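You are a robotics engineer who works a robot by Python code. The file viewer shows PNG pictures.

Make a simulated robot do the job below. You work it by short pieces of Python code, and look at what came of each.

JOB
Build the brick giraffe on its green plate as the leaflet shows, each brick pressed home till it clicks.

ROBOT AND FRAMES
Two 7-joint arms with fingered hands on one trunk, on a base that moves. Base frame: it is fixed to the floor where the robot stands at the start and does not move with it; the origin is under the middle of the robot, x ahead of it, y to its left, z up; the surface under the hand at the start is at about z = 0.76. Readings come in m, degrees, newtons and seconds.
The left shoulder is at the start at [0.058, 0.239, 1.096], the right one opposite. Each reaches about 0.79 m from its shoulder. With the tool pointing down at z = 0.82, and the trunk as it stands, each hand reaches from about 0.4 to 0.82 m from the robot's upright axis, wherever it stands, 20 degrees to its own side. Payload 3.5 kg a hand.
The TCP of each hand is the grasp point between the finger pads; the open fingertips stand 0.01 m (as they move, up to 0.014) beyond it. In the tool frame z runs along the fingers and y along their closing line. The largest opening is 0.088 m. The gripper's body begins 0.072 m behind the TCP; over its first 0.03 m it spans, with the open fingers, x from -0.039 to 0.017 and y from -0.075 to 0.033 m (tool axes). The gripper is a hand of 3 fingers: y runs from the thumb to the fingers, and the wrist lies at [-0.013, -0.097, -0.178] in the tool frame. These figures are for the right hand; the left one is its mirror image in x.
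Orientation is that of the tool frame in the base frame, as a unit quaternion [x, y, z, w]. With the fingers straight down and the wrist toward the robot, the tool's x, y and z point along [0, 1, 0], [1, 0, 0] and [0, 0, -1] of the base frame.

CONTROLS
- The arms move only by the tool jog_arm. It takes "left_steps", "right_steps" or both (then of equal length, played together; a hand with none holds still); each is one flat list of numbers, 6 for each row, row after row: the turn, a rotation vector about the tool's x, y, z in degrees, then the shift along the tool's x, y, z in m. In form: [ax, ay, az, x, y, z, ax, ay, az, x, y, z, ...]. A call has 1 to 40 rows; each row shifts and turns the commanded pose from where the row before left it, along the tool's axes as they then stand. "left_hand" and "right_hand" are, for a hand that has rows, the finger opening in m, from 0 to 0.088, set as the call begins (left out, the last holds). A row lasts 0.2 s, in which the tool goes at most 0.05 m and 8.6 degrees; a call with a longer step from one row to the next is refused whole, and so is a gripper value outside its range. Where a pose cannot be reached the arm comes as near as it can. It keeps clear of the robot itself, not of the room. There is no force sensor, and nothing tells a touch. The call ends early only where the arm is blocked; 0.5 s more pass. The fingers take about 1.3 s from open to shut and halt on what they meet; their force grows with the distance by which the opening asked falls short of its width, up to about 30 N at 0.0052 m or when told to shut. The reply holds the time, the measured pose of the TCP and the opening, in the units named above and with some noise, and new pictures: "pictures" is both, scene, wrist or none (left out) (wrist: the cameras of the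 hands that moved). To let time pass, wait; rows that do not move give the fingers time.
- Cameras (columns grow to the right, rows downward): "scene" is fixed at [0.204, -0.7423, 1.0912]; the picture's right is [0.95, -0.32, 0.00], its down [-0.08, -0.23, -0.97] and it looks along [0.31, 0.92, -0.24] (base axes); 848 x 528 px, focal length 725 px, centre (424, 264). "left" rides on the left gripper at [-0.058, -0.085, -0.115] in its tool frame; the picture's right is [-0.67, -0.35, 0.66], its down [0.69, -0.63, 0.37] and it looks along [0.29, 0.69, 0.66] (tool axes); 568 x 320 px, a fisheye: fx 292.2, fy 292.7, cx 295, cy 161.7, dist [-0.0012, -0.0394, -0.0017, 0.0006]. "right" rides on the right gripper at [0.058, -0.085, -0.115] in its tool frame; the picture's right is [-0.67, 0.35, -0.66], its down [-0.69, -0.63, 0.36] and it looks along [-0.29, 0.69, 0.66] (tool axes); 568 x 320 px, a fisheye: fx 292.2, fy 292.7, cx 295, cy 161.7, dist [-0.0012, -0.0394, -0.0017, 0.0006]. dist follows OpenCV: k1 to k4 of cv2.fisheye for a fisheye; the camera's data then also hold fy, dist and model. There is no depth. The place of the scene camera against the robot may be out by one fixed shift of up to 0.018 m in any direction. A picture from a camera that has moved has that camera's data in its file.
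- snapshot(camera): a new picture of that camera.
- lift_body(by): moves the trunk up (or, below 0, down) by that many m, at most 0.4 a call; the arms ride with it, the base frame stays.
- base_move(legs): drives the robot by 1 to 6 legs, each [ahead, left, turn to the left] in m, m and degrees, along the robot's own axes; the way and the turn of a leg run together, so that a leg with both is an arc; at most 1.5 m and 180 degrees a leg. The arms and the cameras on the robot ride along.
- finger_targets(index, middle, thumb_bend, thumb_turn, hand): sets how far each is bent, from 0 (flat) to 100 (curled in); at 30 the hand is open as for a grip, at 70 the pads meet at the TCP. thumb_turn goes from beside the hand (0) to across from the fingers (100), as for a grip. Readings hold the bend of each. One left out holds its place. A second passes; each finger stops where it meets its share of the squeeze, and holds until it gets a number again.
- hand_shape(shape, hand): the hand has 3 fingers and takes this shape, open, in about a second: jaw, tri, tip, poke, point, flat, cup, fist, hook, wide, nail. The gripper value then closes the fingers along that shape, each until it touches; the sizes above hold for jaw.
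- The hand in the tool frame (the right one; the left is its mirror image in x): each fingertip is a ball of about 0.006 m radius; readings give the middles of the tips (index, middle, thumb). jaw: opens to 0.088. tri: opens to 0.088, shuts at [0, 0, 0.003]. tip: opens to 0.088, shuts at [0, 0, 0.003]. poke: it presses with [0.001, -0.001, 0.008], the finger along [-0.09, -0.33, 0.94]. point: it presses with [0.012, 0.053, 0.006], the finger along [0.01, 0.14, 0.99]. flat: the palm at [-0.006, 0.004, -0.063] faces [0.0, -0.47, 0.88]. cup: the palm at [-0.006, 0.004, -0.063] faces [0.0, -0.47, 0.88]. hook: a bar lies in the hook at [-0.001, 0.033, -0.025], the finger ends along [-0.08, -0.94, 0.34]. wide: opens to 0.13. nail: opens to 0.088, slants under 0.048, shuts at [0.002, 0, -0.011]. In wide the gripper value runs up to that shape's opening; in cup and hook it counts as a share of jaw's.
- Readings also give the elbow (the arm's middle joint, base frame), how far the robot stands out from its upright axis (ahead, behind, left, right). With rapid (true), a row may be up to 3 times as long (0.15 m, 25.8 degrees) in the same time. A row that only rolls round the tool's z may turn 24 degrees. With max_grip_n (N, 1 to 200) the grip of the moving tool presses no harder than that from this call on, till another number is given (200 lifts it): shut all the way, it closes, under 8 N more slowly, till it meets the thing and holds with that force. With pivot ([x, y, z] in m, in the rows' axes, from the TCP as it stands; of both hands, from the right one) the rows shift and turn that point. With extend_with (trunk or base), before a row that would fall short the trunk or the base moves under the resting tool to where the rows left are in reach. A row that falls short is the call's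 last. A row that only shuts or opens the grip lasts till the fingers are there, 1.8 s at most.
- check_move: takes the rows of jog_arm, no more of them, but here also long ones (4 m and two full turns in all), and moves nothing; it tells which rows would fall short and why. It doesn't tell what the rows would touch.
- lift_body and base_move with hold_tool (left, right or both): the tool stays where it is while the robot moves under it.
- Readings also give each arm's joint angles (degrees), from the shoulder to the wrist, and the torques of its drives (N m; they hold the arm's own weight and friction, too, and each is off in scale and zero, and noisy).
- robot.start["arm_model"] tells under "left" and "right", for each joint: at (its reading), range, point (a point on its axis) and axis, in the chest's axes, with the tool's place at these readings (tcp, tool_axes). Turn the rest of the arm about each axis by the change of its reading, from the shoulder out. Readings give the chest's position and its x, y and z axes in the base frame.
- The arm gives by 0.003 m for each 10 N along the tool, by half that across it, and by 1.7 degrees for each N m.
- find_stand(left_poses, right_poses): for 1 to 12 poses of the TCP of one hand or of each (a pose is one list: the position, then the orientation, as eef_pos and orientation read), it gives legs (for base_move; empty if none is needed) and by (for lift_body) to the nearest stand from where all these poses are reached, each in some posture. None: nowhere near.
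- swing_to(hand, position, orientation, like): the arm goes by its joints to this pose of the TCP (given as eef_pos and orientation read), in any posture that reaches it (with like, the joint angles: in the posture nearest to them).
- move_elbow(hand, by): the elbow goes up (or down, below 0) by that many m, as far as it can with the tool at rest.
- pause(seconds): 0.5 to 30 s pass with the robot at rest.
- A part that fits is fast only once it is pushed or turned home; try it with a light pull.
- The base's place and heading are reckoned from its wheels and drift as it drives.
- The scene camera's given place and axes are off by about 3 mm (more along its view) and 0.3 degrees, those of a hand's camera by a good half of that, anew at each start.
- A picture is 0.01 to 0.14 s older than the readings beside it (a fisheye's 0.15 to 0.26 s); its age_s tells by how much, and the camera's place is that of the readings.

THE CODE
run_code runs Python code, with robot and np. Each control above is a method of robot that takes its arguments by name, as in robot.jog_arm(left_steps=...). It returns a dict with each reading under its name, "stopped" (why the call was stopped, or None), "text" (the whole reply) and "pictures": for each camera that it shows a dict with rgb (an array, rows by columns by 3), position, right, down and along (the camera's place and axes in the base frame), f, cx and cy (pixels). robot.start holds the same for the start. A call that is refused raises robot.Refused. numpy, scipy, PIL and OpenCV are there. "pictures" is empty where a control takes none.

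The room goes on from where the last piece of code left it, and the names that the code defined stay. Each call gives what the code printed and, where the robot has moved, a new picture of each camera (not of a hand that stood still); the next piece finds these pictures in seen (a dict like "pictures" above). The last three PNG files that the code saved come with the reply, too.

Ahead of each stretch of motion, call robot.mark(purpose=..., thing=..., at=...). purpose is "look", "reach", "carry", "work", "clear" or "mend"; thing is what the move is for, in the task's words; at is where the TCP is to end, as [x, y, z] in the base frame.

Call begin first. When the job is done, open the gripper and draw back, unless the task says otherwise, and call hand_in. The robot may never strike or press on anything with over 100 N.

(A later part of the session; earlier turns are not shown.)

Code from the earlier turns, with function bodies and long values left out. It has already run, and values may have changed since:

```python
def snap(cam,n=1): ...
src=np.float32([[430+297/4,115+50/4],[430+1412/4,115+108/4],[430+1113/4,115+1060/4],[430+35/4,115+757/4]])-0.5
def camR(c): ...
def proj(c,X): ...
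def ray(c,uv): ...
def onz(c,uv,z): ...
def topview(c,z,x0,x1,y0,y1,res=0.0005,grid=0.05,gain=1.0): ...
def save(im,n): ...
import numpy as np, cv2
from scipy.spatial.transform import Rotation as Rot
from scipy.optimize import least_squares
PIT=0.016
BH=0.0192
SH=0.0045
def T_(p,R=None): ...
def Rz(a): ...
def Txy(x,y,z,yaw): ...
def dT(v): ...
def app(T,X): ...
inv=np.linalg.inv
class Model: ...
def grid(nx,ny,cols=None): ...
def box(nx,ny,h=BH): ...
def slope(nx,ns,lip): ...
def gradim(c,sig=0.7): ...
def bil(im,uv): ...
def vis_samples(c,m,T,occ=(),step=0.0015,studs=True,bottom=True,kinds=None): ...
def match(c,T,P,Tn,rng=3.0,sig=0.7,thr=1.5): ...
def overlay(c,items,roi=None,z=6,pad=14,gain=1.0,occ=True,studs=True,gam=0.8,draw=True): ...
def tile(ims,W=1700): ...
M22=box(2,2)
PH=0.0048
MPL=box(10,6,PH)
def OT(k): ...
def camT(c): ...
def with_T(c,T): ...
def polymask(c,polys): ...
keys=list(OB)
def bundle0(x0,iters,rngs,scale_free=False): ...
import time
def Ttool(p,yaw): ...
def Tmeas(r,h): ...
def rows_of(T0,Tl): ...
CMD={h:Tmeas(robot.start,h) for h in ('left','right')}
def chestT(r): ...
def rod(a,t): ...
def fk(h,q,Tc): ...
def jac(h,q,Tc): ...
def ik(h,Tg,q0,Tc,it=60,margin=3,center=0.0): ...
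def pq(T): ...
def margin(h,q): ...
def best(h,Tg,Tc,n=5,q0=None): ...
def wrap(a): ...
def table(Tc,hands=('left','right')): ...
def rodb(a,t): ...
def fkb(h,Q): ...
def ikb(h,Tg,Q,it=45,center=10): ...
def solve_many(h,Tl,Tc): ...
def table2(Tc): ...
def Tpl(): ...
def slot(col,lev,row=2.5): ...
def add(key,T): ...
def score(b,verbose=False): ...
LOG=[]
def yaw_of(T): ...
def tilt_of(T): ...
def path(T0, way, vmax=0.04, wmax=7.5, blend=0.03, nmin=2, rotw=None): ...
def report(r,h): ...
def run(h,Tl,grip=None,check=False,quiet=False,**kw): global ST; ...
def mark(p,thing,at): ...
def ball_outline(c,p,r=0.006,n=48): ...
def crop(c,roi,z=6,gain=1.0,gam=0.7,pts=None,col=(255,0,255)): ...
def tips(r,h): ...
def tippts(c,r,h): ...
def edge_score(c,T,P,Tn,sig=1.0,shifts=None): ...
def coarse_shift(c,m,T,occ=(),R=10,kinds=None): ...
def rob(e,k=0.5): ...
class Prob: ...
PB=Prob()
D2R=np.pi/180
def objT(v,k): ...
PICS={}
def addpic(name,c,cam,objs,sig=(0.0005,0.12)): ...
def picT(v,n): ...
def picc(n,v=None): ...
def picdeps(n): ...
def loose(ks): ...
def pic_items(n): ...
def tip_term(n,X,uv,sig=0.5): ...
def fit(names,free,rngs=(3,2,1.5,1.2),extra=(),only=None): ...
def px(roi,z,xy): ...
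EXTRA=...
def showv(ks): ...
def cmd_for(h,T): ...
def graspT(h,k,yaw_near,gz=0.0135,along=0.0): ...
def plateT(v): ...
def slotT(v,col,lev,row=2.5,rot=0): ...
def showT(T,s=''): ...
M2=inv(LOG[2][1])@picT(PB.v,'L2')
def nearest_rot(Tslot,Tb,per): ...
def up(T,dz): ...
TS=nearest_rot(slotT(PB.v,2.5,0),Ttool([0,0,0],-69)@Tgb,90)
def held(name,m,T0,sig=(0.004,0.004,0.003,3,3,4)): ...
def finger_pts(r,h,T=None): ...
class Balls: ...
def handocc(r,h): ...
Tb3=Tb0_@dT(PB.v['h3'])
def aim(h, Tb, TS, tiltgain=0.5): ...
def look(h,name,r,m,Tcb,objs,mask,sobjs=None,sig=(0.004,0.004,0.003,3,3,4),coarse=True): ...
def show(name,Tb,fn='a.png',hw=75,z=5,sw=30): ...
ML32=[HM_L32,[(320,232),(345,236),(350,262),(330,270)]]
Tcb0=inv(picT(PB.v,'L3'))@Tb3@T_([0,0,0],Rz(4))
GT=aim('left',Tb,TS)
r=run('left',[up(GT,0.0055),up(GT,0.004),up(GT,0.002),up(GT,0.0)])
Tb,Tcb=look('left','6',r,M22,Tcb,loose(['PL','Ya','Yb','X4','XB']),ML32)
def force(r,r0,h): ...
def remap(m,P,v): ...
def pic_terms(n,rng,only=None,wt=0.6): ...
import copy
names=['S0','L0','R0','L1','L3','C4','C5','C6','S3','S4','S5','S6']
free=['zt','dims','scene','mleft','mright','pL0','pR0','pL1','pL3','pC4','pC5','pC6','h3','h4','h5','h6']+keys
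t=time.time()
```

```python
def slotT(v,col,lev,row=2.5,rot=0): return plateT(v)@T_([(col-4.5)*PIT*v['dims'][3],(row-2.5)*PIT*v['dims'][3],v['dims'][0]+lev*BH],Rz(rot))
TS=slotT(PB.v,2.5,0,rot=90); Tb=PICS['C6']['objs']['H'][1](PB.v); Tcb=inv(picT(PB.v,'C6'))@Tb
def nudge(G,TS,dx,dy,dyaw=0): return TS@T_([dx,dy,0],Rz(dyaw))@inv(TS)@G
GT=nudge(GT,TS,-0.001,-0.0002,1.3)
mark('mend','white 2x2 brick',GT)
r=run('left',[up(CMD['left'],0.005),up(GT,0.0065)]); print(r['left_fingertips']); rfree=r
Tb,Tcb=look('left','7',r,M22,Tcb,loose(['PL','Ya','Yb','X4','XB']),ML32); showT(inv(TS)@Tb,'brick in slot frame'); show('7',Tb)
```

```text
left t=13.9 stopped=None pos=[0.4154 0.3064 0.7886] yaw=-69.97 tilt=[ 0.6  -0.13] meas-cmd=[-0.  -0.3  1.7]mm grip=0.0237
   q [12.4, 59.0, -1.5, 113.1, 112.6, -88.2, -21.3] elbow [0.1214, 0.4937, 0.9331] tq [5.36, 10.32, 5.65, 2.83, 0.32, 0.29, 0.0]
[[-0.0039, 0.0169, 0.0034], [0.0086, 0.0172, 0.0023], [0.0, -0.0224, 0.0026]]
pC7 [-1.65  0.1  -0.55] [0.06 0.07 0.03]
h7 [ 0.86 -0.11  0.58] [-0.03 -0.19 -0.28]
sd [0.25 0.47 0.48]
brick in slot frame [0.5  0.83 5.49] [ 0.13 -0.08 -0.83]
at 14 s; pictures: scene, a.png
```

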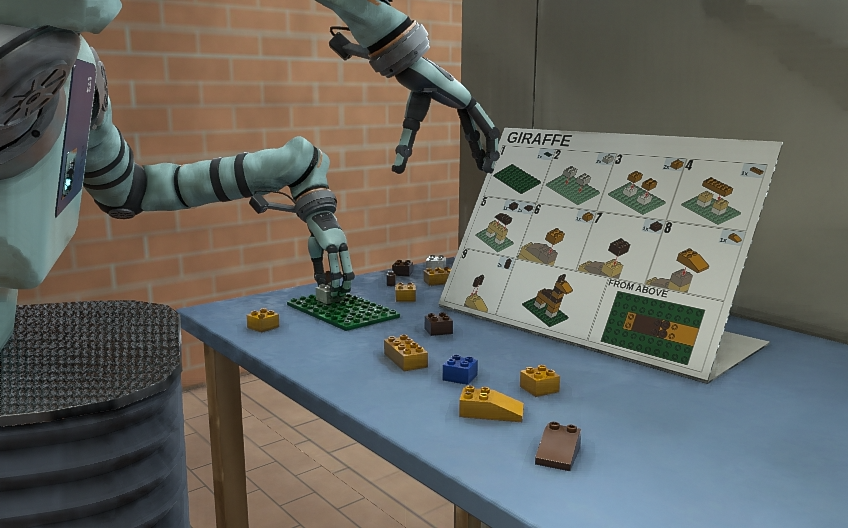

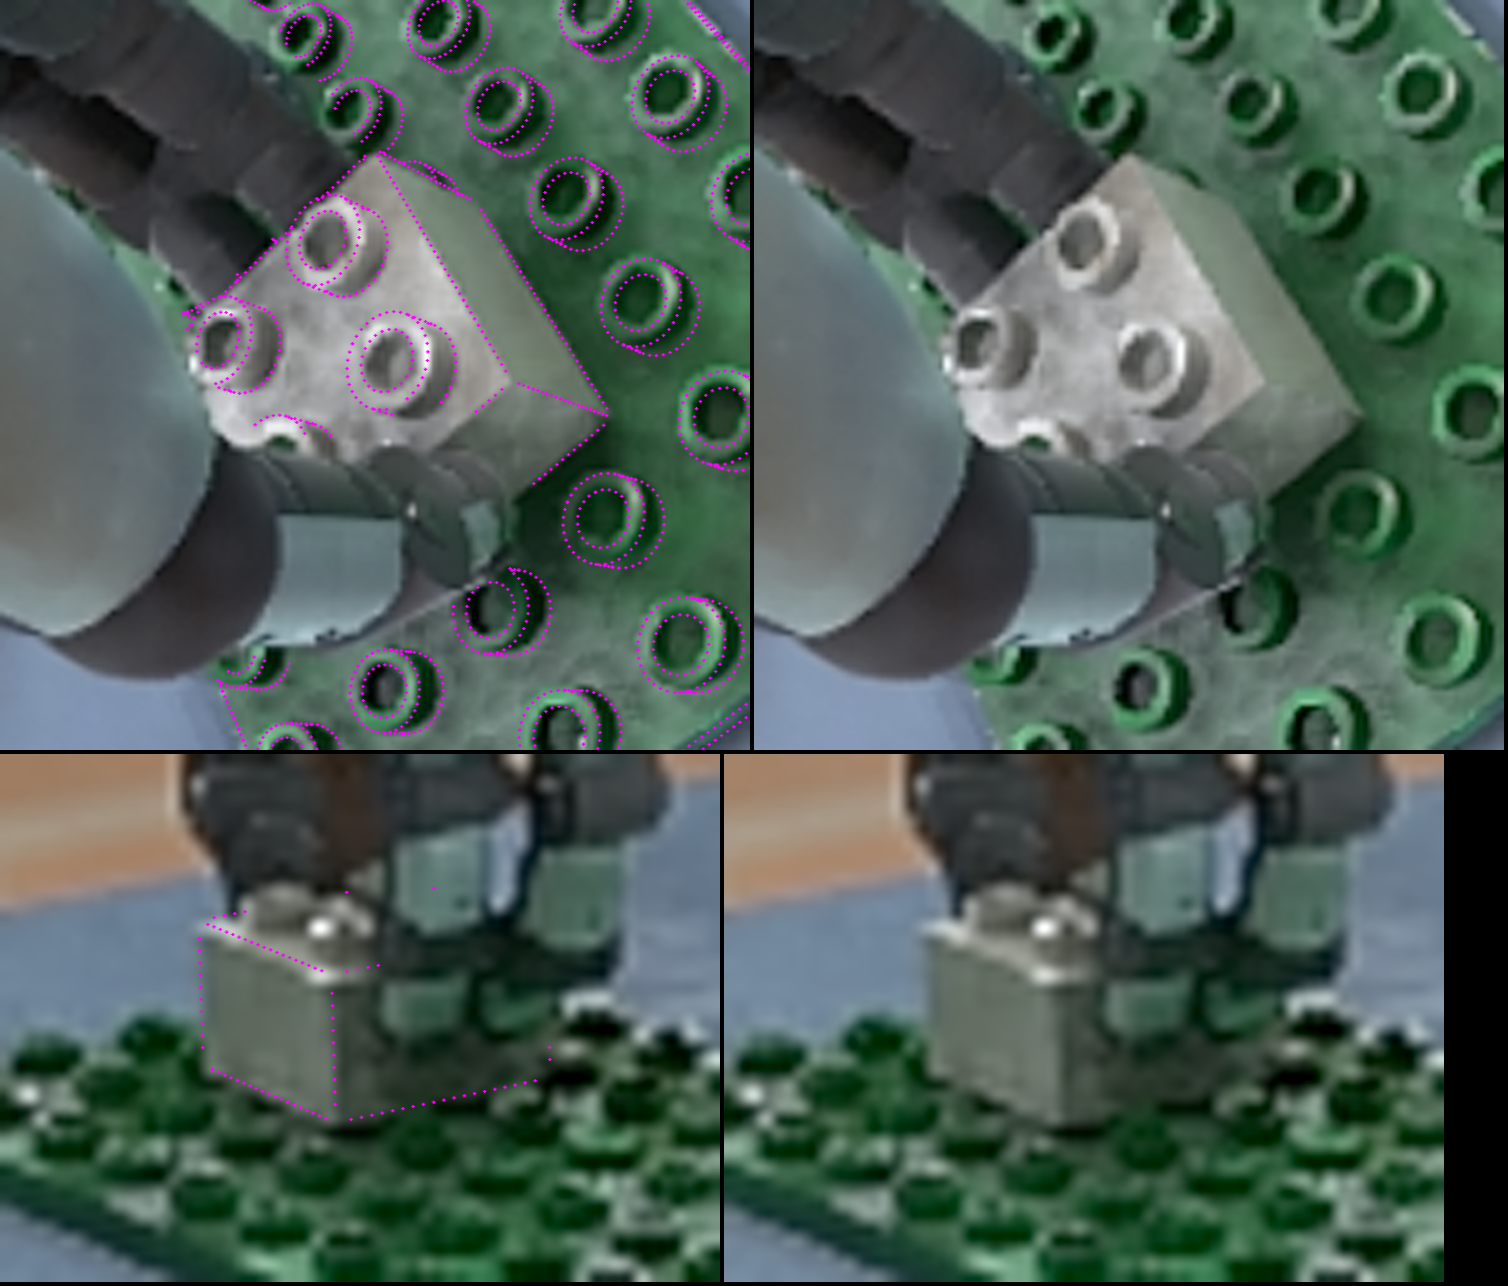

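```python
print(PICS['C7']['c']['age_s'],PICS['C7']['c']['std'],PICS['C7']['c']['position'],PICS['S7']['c']['age_s'])
time.sleep(1.0)
Tb,Tcb=look('left','8',r,M22,Tcb,loose(['PL','Ya','Yb','X4','XB']),ML32); showT(inv(TS)@Tb,'brick in slot frame')
print(PICS['C8']['c']['age_s'],PICS['C8']['c']['std'],PICS['C8']['c']['position'])
print(np.abs(PICS['C8']['c']['rgbf']-PICS['C7']['c']['rgbf']).mean())
for n,i in (('L3',3),('C4',4),('C5',5),('C6',6),('C7',7),('C8',7)):
    rr=LOG[i][2]; C=picT(PB.v,n); print(n,'cmd',LOG[i][1][:3,3],'read',rr['left_eef_pos'],'camread',PICS[n]['T'][:3,3],'camfit',C[:3,3],'tcpfit',(C@inv(M2))[:3,3])
```

```text
0.197 3.7922337 [0.3297 0.3658 0.9019] 0.07
pC8 [-1.66  0.1  -0.55] [0.07 0.07 0.03]
h8 [ 0.81 -0.23  1.28] [ 0.    0.04 -0.11]
sd [0.25 0.45 0.47]
brick in slot frame [0.53 0.78 5.43] [ 0.12 -0.09 -0.86]
0.197 5.1473856 [0.3297 0.3658 0.9019]
2.4668515
L3 cmd [0.4149 0.3068 0.7933] read [0.4147, 0.307, 0.7947] camread [0.331  0.3674 0.9105] camfit [0.3327 0.3647 0.9085] tcpfit [0.414  0.3064 0.7944]
C4 cmd [0.4174 0.3068 0.7866] read [0.4167, 0.3068, 0.7881] camread [0.332  0.3651 0.9047] camfit [0.3351 0.3636 0.9028] tcpfit [0.4163 0.3056 0.7884]
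C5 cmd [0.4174 0.3068 0.7866] read [0.4168, 0.3068, 0.7881] camread [0.332  0.3651 0.9047] camfit [0.3344 0.3636 0.9025] tcpfit [0.4158 0.3058 0.7881]
C6 cmd [0.4162 0.3072 0.7804] read [0.4164, 0.3069, 0.7865] camread [0.3319 0.3677 0.9026] camfit [0.3338 0.3657 0.9   ] tcpfit [0.415  0.306  0.7865]
C7 cmd [0.4154 0.3067 0.7869] read [0.4154, 0.3064, 0.7886] camread [0.3297 0.3658 0.9019] camfit [0.3326 0.3642 0.901 ] tcpfit [0.4145 0.3059 0.7873]
C8 cmd [0.4154 0.3067 0.7869] read [0.4154, 0.3064, 0.7886] camread [0.3297 0.3658 0.9019] camfit [0.3326 0.3642 0.901 ] tcpfit [0.4145 0.3059 0.7873]
at 14 s; pictures: none, as the robot has not moved
```

```python
GT=nudge(GT,TS,-0.0006,-0.0009,0.85)
mark('work','white 2x2 brick',GT)
r=run('left',[up(GT,0.007),up(GT,0.0055),up(GT,0.004),up(GT,0.003)]); print(r['left_fingertips'],force(r,rfree,'left'))
Tb,Tcb=look('left','9',r,M22,Tcb,loose(['PL','Ya','Yb','X4','XB']),ML32); showT(inv(TS)@Tb,'brick in slot frame'); show('9',Tb)
```

```text
left t=15.1 stopped=None pos=[0.4142 0.3056 0.7858] yaw=-69.13 tilt=[0.34 0.06] meas-cmd=[-1.  -0.1  2.4]mm grip=0.0248
   q [12.3, 58.8, -1.7, 113.3, 111.4, -87.6, -20.6] elbow [0.1172, 0.495, 0.9297] tq [5.27, 9.04, 4.36, 2.27, 0.08, 0.18, 0.01]
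[[-0.0039, 0.0169, 0.0034], [0.0086, 0.0172, 0.0023], [-0.0001, -0.0215, 0.0016]] [-3.6827  2.781   5.5789]
pC9 [-0.6  -0.58 -0.34] [-0.    0.11 -0.07]
h9 [-0.39 -0.25  0.95] [ 0.23 -0.45  0.59]
sd [0.24 0.46 0.49]
brick in slot frame [-0.24  0.1   4.71] [ 0.45 -0.64  0.54]
at 15 s; pictures: scene, a.png
```

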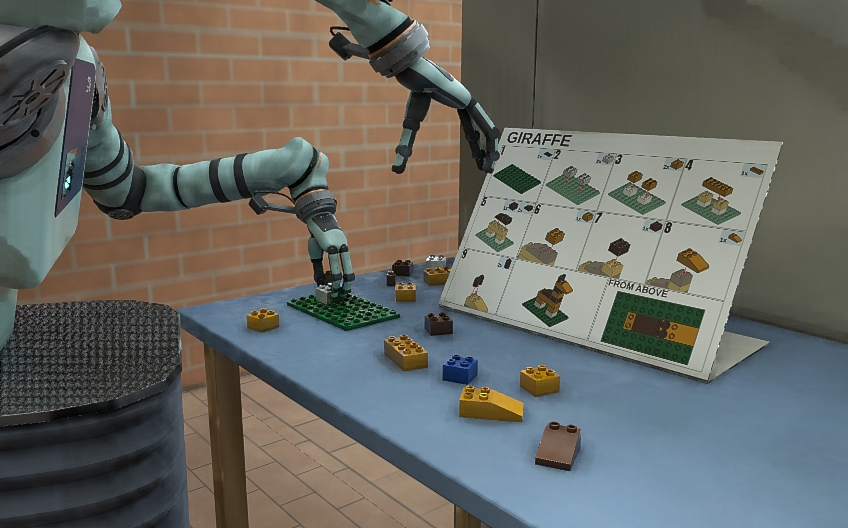

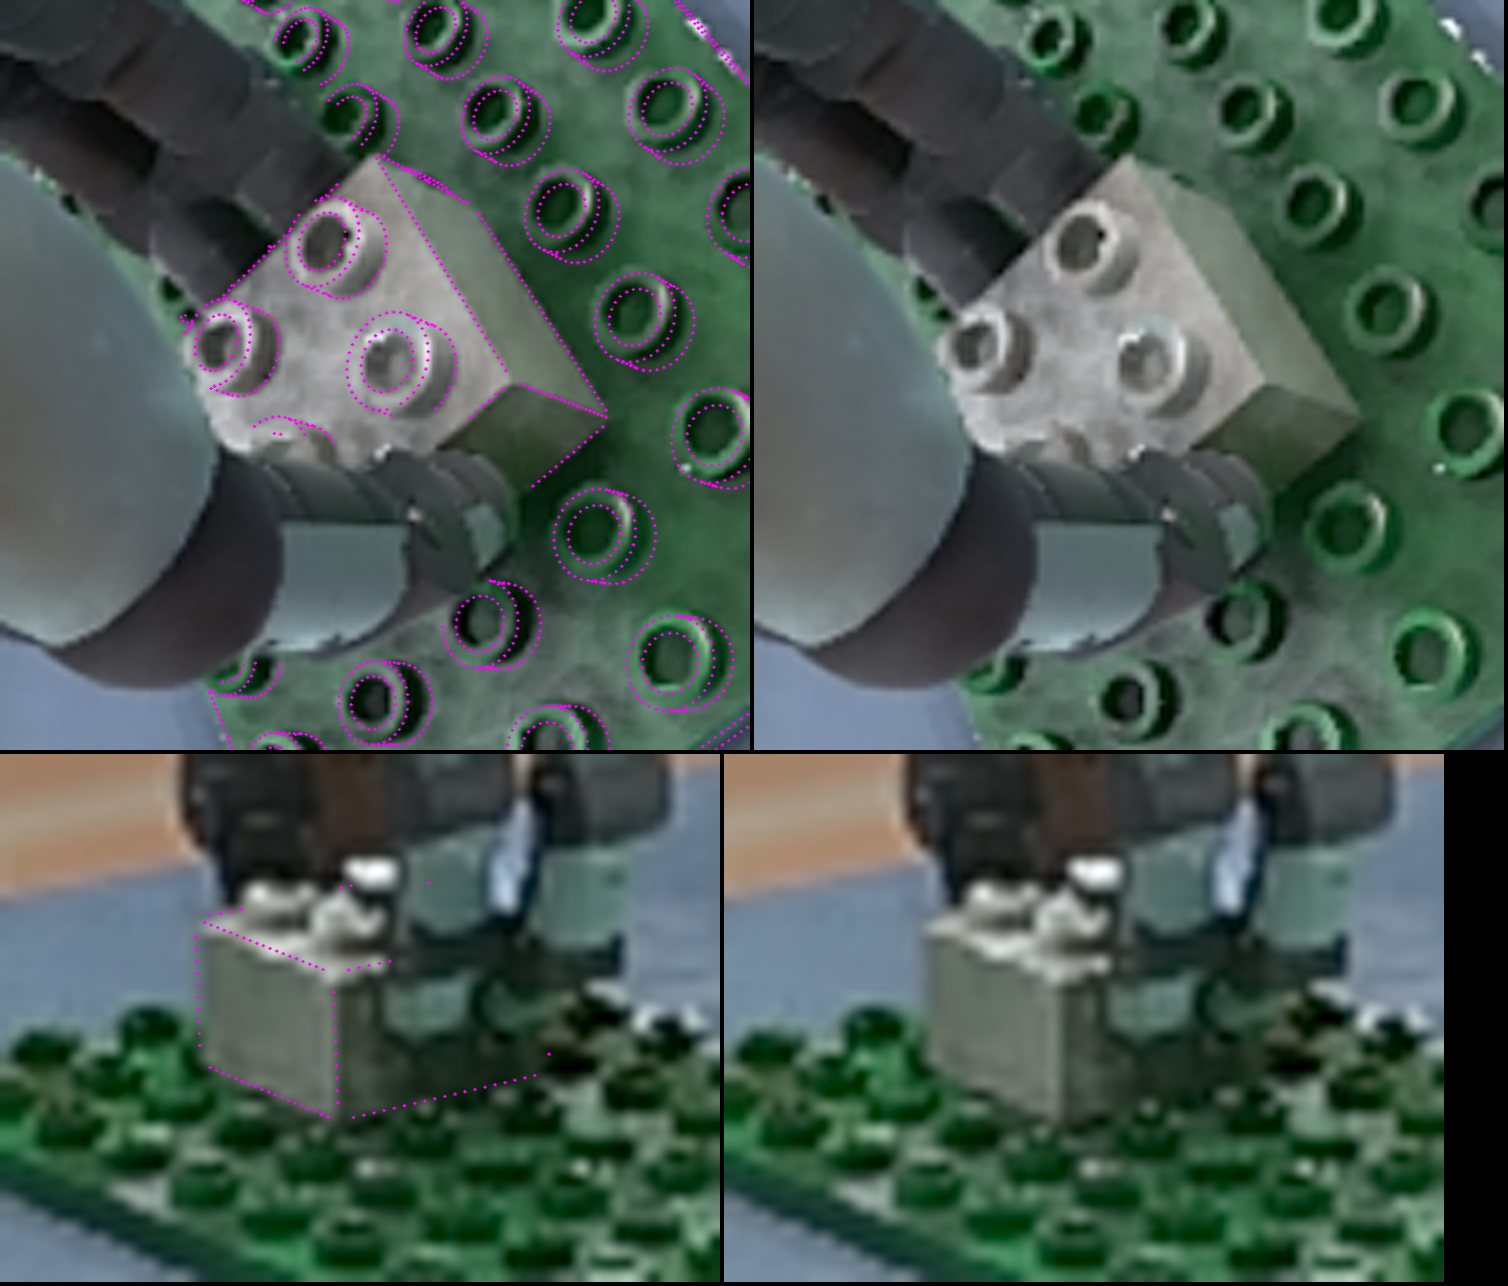

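```python
r=run('left',[up(GT,0.001),up(GT,-0.001),up(GT,-0.003)]); print(r['left_fingertips'],force(r,rfree,'left'))
Tb,Tcb=look('left','10',r,M22,Tcb,loose(['PL','Ya','Yb','X4','XB']),ML32); showT(inv(TS)@Tb,'brick in slot frame'); show('10',Tb)
```

```text
left t=16.1 stopped=None pos=[0.4142 0.3054 0.783 ] yaw=-69.13 tilt=[0.45 0.08] meas-cmd=[-1.  -0.3  5.6]mm grip=0.0254
   q [12.2, 58.3, -2.0, 112.8, 111.0, -87.4, -21.2] elbow [0.121, 0.494, 0.9254] tq [2.86, 9.18, 2.53, 1.69, -0.29, -0.22, -0.01]
[[-0.0039, 0.0169, 0.0034], [0.0086, 0.0172, 0.0023], [-0.0001, -0.0215, 0.0016]] [-0.6481  1.7519  9.6483]
pC10 [-1.13 -1.39 -1.58] [ 0.02  0.13 -0.02]
h10 [-0.96  0.05  2.5 ] [ 0.46  0.37 -0.13]
sd [0.25 0.52 0.53]
brick in slot frame [-0.06 -0.24  1.41] [ 0.79 -0.43  0.53]
at 16 s; pictures: scene, left, a.png
```

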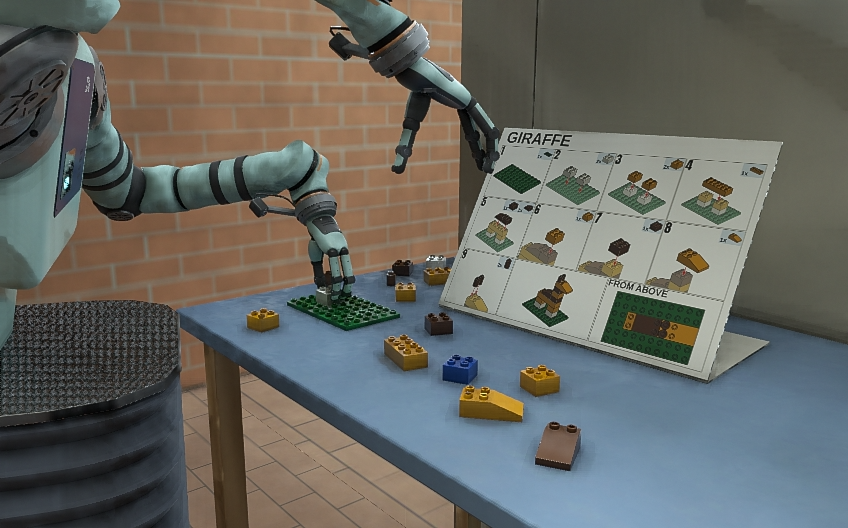

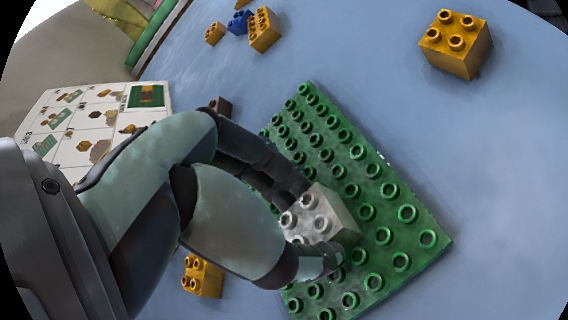

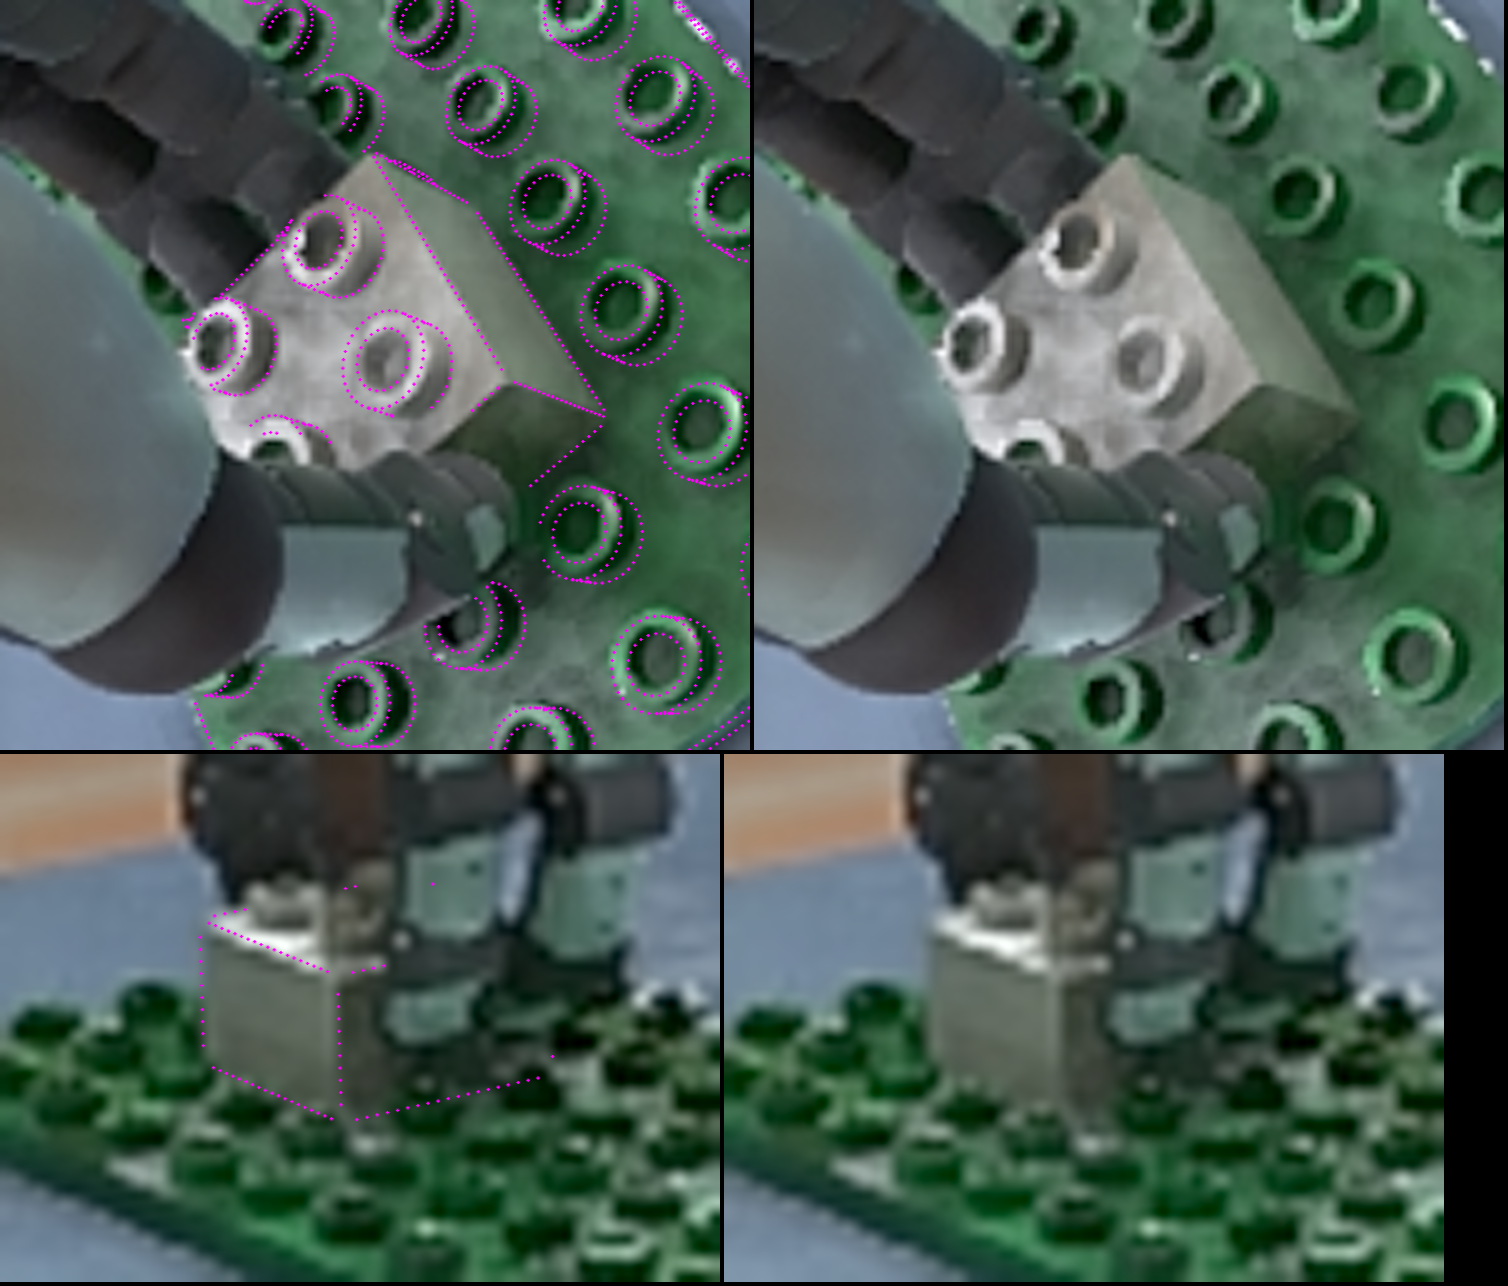

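```python
r=run('left',[up(GT,-0.005),up(GT,-0.007)]); print(r['left_fingertips'],force(r,rfree,'left'))
Tb,Tcb=look('left','11',r,M22,Tcb,loose(['PL','Ya','Yb','X4','XB']),ML32); showT(inv(TS)@Tb,'brick in slot frame'); show('11',Tb)
```

```text
left t=16.8 stopped=None pos=[0.4155 0.3054 0.7818] yaw=-69.13 tilt=[0.56 0.1 ] meas-cmd=[ 0.3 -0.3  8.4]mm grip=0.0261
   q [12.1, 58.1, -2.0, 112.7, 110.6, -87.2, -21.4] elbow [0.1181, 0.4932, 0.9257] tq [0.61, 7.02, -0.02, 0.74, -0.55, -0.59, -0.1]
[[-0.0041, 0.0158, 0.0029], [0.0086, 0.0172, 0.0023], [-0.0001, -0.0215, 0.0016]] [-2.4238  5.1494 19.2763]
pC11 [-1.12 -1.29 -1.34] [ 0.11  0.13 -0.04]
h11 [-0.73 -0.15  2.69] [-0.6   0.56 -0.03]
sd [0.26 0.57 0.56]
brick in slot frame [-0.09 -0.25  0.9 ] [ 0.19 -0.17  0.63]
at 17 s; pictures: scene, a.png
```

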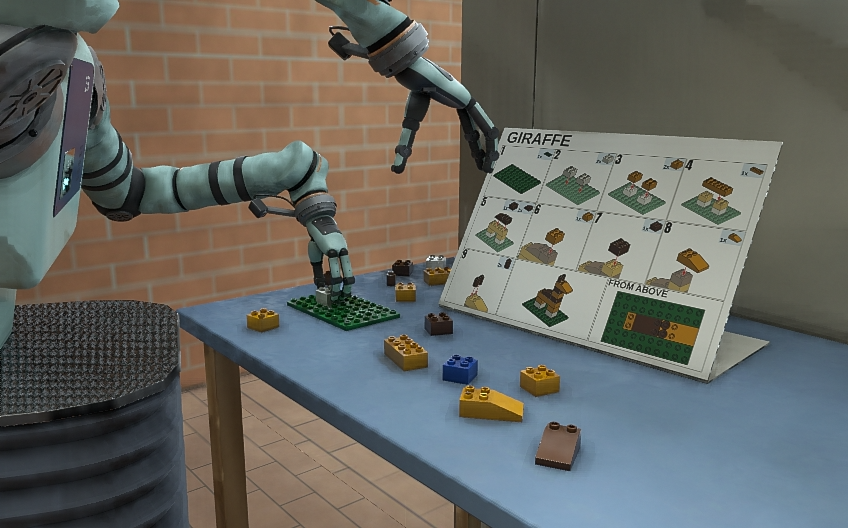

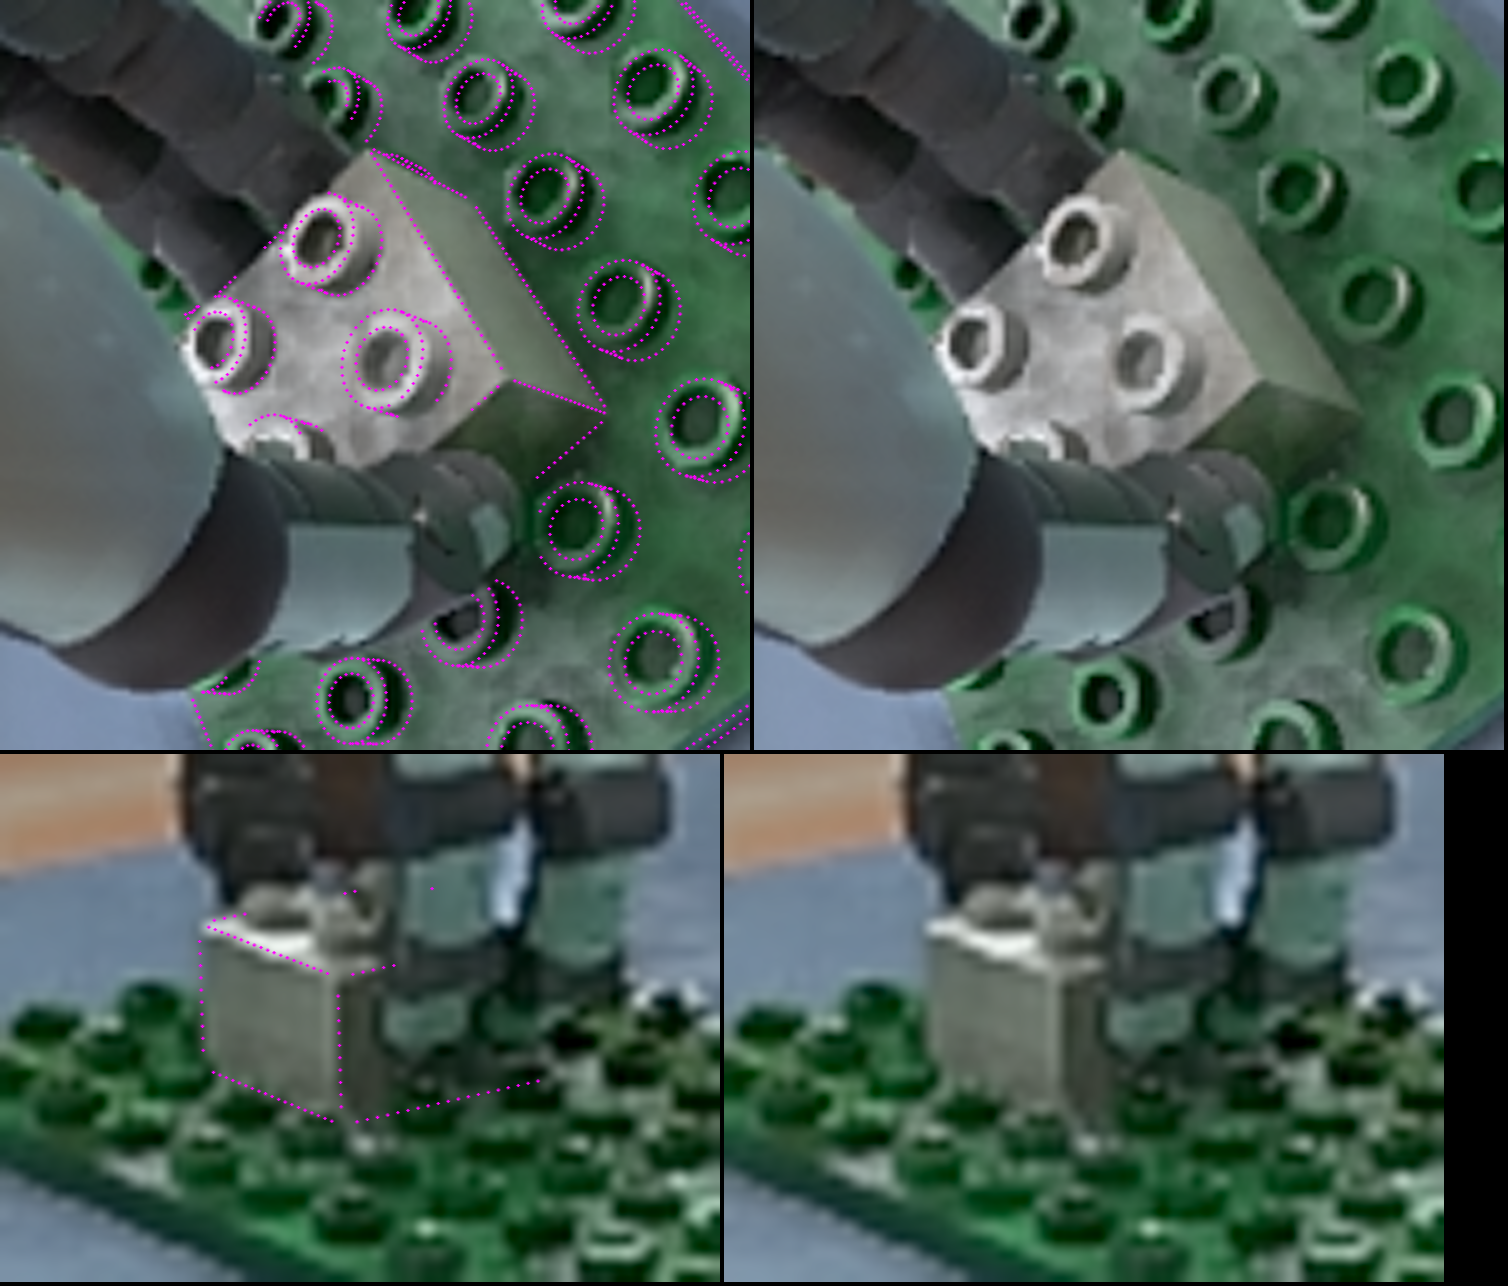

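```python
mark('work','white 2x2 brick (light pull)',up(GT,0.003))
r=run('left',[up(GT,-0.003),up(GT,0.0),up(GT,0.003)]); print(r['left_fingertips'],force(r,rfree,'left'))
Tb,Tcb=look('left','12',r,M22,Tcb,loose(['PL']),ML32); showT(inv(TS)@Tb,'brick in slot frame'); show('12',Tb)
A=PICS['S11']['c'];B=PICS['S12']['c']
save(np.vstack([crop(A,(280,275,410,335),12),crop(B,(280,275,410,335),12)]),'b.png')
```

```text
left t=17.8 stopped=None pos=[0.4155 0.3055 0.7852] yaw=-69.16 tilt=[0.45 0.08] meas-cmd=[ 0.3 -0.2  1.8]mm grip=0.0256
   q [12.1, 59.0, -1.8, 113.3, 111.3, -87.2, -20.8] elbow [0.1201, 0.4948, 0.9287] tq [5.81, 10.05, 5.37, 3.04, 0.32, 0.35, 0.03]
[[-0.0042, 0.0165, 0.0029], [0.0086, 0.0172, 0.0023], [-0.0001, -0.0215, 0.0016]] [-0.925   1.1808  0.4359]
pC12 [0.84 1.71 2.07] [0.1  0.14 0.23]
h12 [ 0.14  0.86 -2.08] [ 0.5  -0.3   0.14]
sd [0.27 0.6  0.61]
brick in slot frame [-0.55  1.03  1.77] [ 0.68 -0.39  0.71]
at 18 s; pictures: scene, left, a.png, b.png
```

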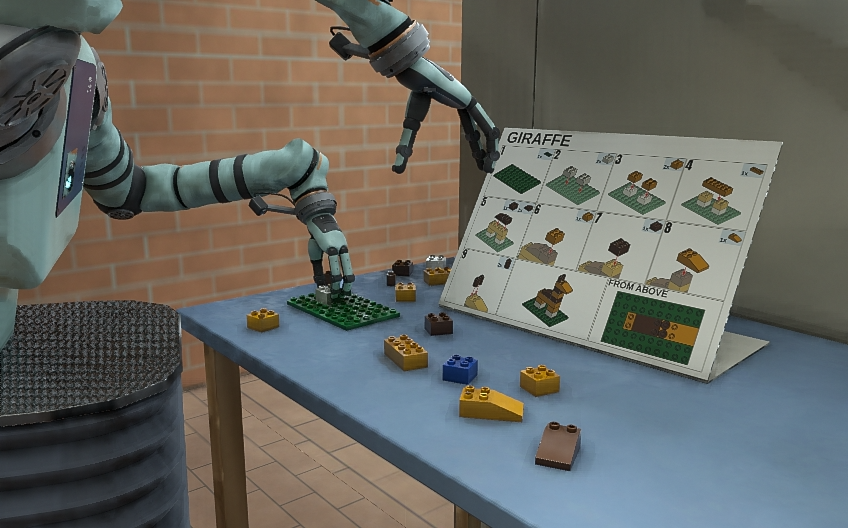

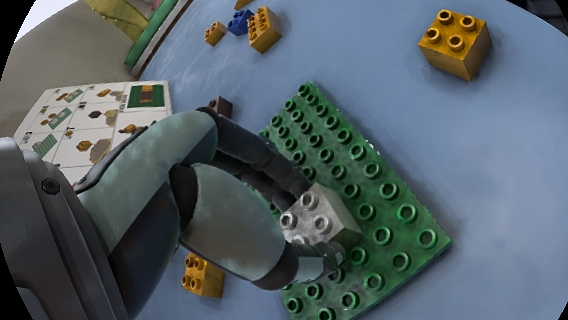

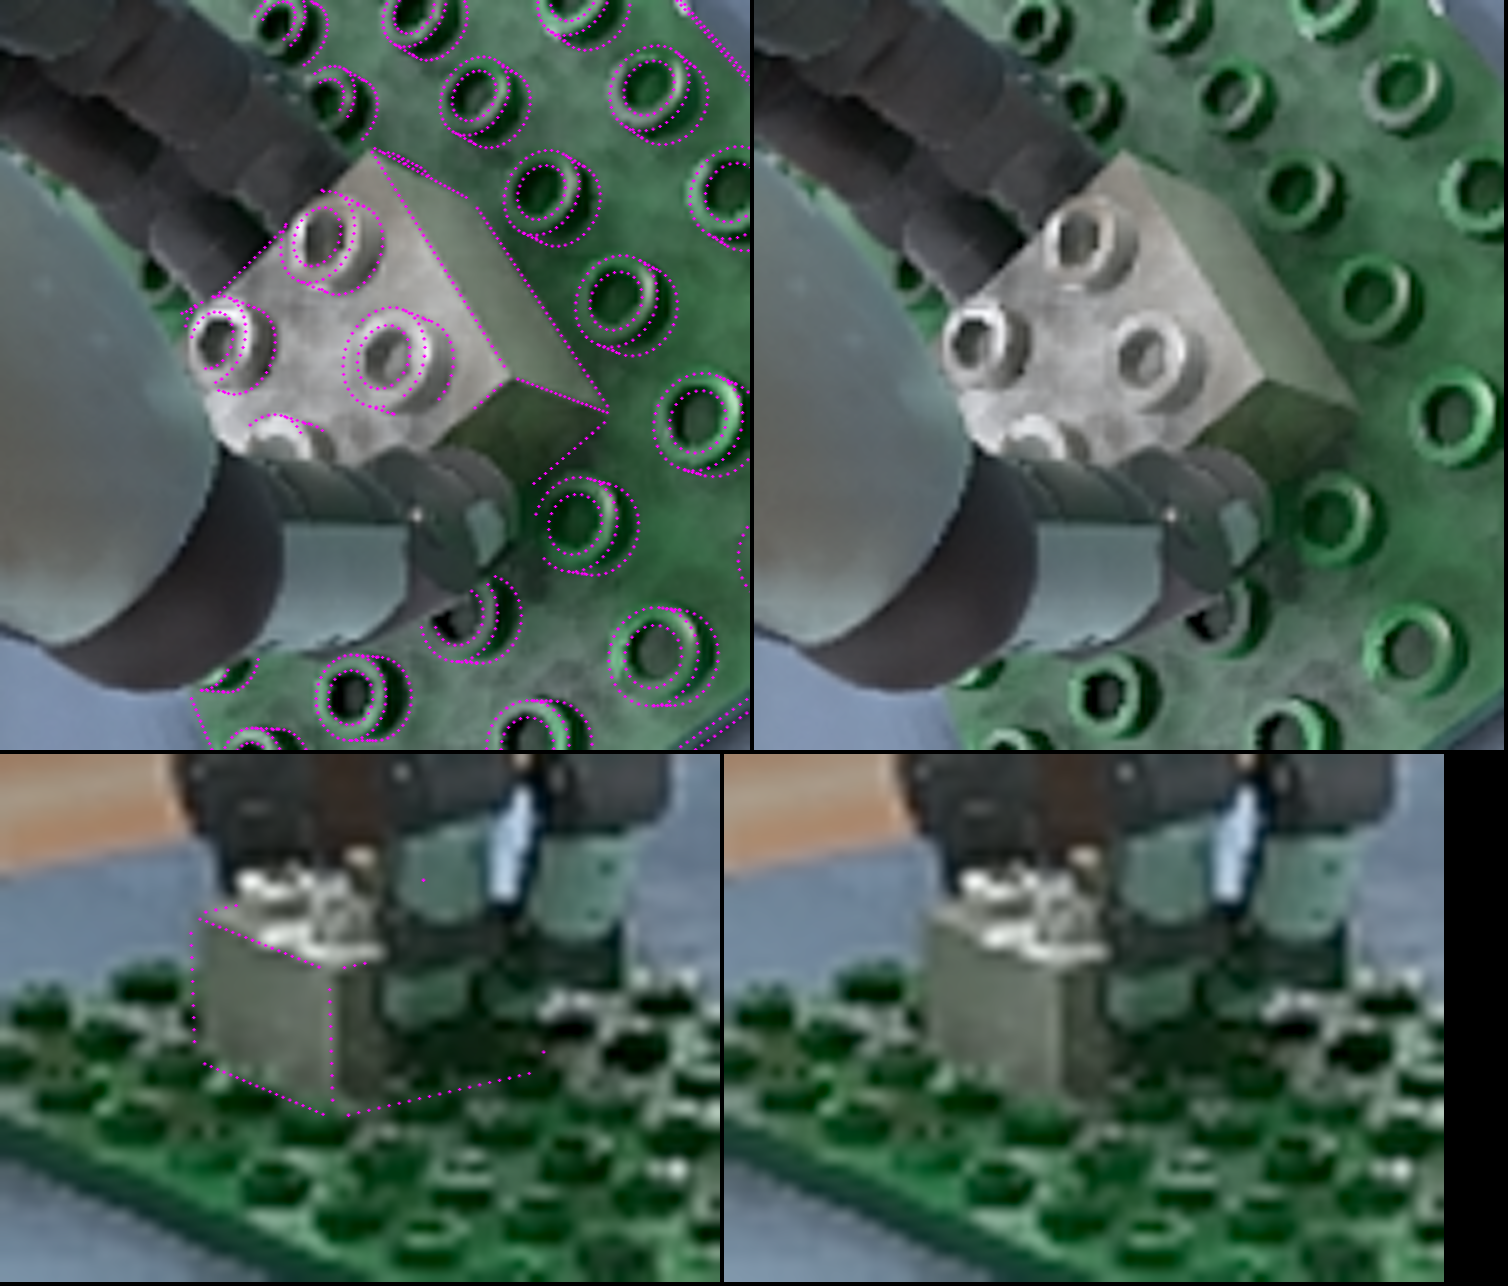

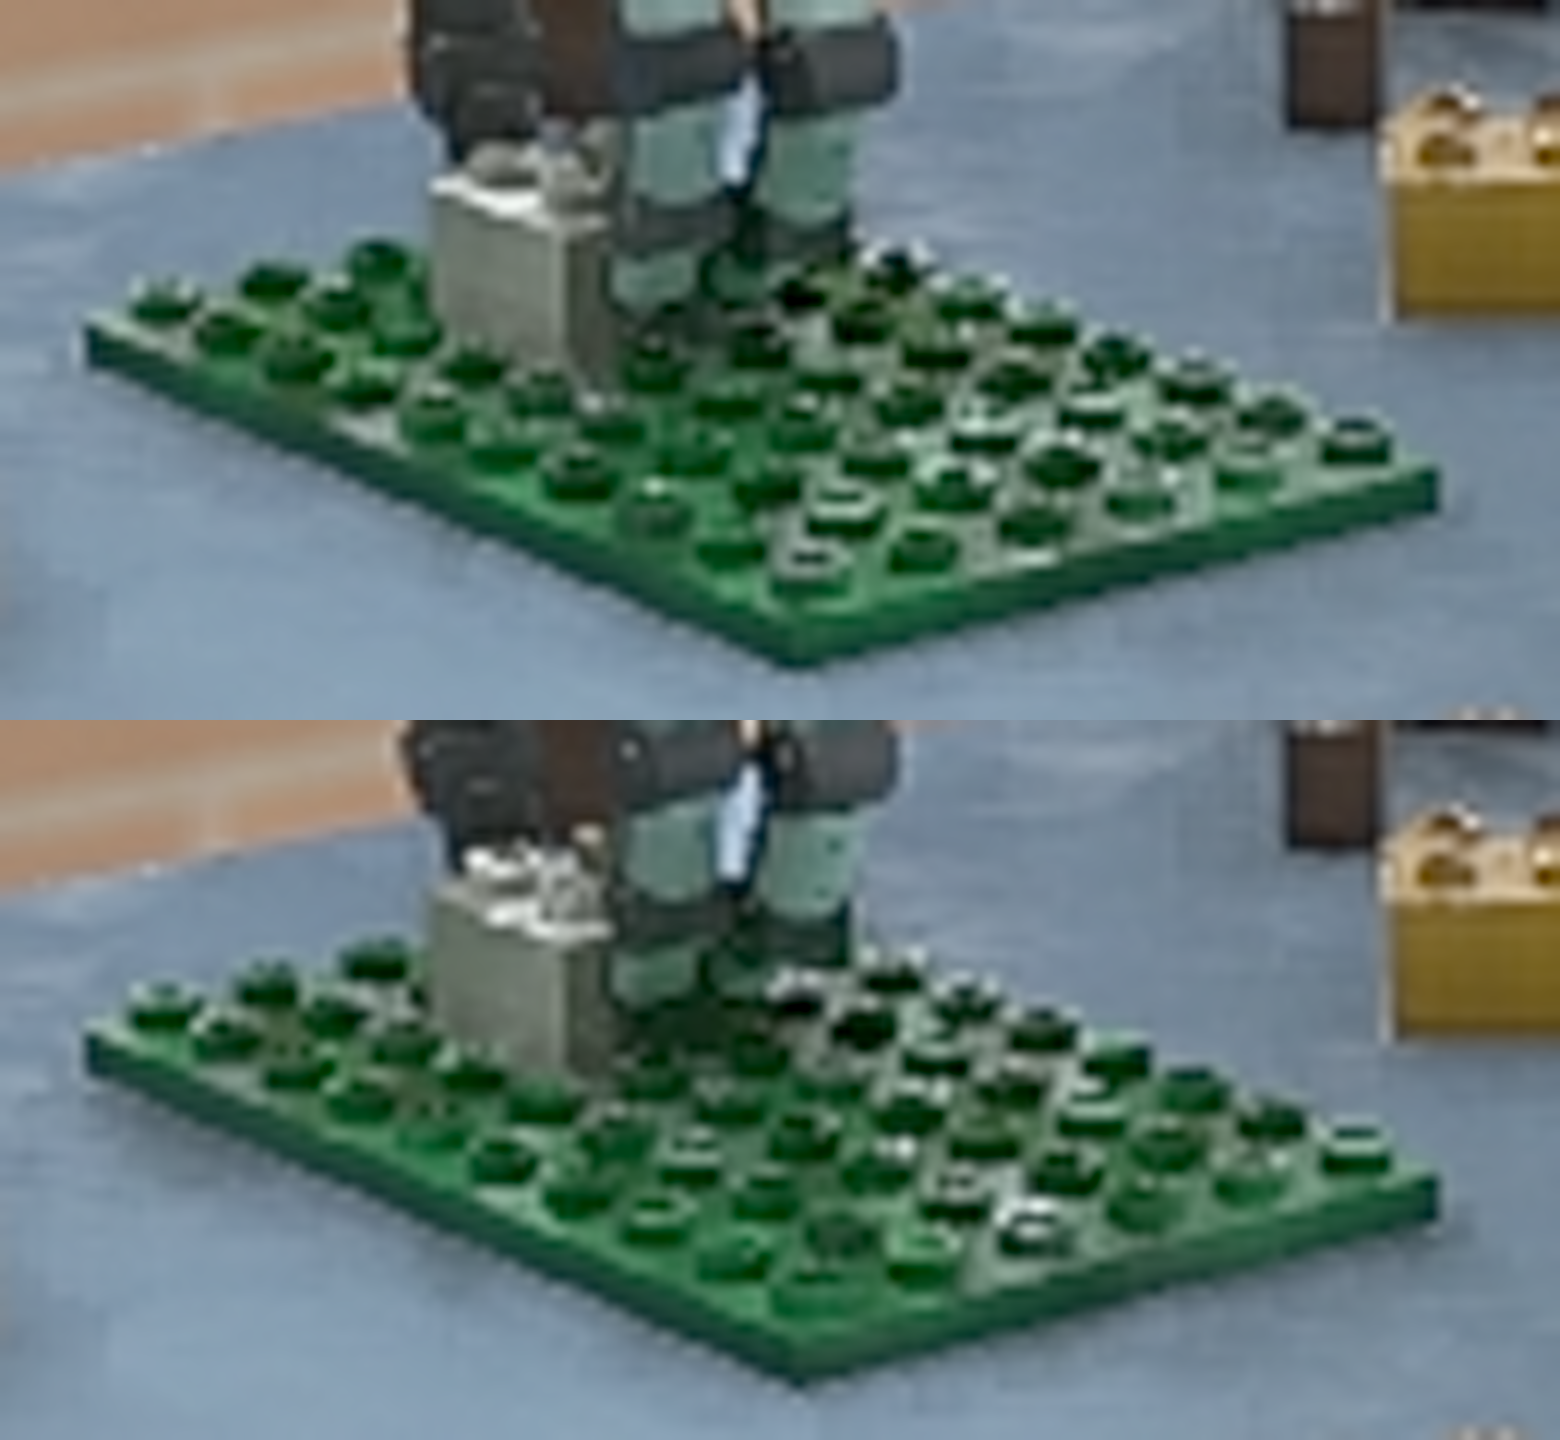

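```python
cS=picc('S0'); uvL=src.astype(float)
def lres(p):
    T=T_(p[:3],Rz(p[3])@Rot.from_euler('y',p[4],degrees=True).as_matrix()); w,hh=p[5],p[6]
    X=app(T,[[0,0,hh],[0,-w,hh],[0,-w,0],[0,0,0]])
    return np.r_[(proj(cS,X)-uvL).ravel(),(p[2]-0.765)*500,(proj(picc('L0'),X[3])-[402,62]),(proj(picc('R0'),X[3])-[73.5,79]),(proj(picc('R0'),X[1])-[406,42.5])]
s=least_squares(lres,[0.57,0.25,0.765,24,30,0.42,0.3]); print(s.x,s.fun)
p=s.x; TLF=T_(p[:3],Rz(p[3])@Rot.from_euler('y',p[4],degrees=True).as_matrix()); LW,LH=p[5],p[6]
print(app(TLF,[[0,0,LH],[0,-LW,LH],[0,-LW,0],[0,0,0]]))
def hand_balls(h,op=0.056):
    s=1 if h=='left' else -1; B=[]
    for x in(-0.005,0.0095):
        for y,z in((op/2+0.006,0.003),(op/2+0.016,-0.006),(op/2+0.024,-0.028),(0.042,-0.06)): B.append([s*x,y,z,0.008])
    for y,z,rr in((-op/2-0.006,0.003,0.007),(-op/2-0.012,-0.012,0.008),(-op/2-0.016,-0.035,0.012),(-0.04,-0.06,0.02)): B.append([0,y,z,rr])
    B+=[[s*0.01,0.01,-0.085,0.03],[s*0.01,-0.045,-0.095,0.035],[s*0.013,-0.06,-0.14,0.048],[s*0.013,-0.097,-0.178,0.05],[-s*0.058,-0.09,-0.125,0.028]]
    return np.array(B)
def leaf_clear(h,Tl,op=0.056):
    B=hand_balls(h,op); m=9
    for T in Tl:
        P=app(inv(TLF)@T,B[:,:3]); d=np.stack([P[:,0],P[:,1]-np.clip(P[:,1],-LW,0),P[:,2]-np.clip(P[:,2],0,LH)],1); m=min(m,(np.linalg.norm(d,axis=1)-B[:,3]).min())
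    return round(m,3)
PB.v['W2'][2]=-30*D2R; PB.v['W2'][:2]=[0.6525,0.4855]
for yw in (-30,60):
    G=graspT('left','W2',yw)
    pl=path(up(GT,0.0),[up(GT,0.05),up(G,0.07),up(G,0.035)])
    print(yw,leaf_clear('left',pl)); run('left',pl+[G],check=True)
```

```text
[ 0.5714  0.2544  0.766  26.8893 29.5371  0.4193  0.2988] [ 0.2474  0.2348 -0.36   -0.0195  0.2617  0.2558  0.3824 -0.0553  0.494  -0.1067  0.0314 -0.576   0.1806  0.2615 -0.1513]
[[ 0.7028  0.321   1.026 ]
 [ 0.8924 -0.0529  1.026 ]
 [ 0.761  -0.1196  0.766 ]
 [ 0.5714  0.2544  0.766 ]]
-30 0.085
14 rows: every row is in reach
left fingertips at the last pose, as now bent (base frame): [[0.664, 0.473, 0.777], [0.671, 0.484, 0.777], [0.632, 0.496, 0.778]]
60 0.045
24 rows: every row is in reach
left fingertips at the last pose, as now bent (base frame): [[0.665, 0.498, 0.777], [0.654, 0.505, 0.777], [0.642, 0.466, 0.778]]
at 18 s; pictures: scene
```

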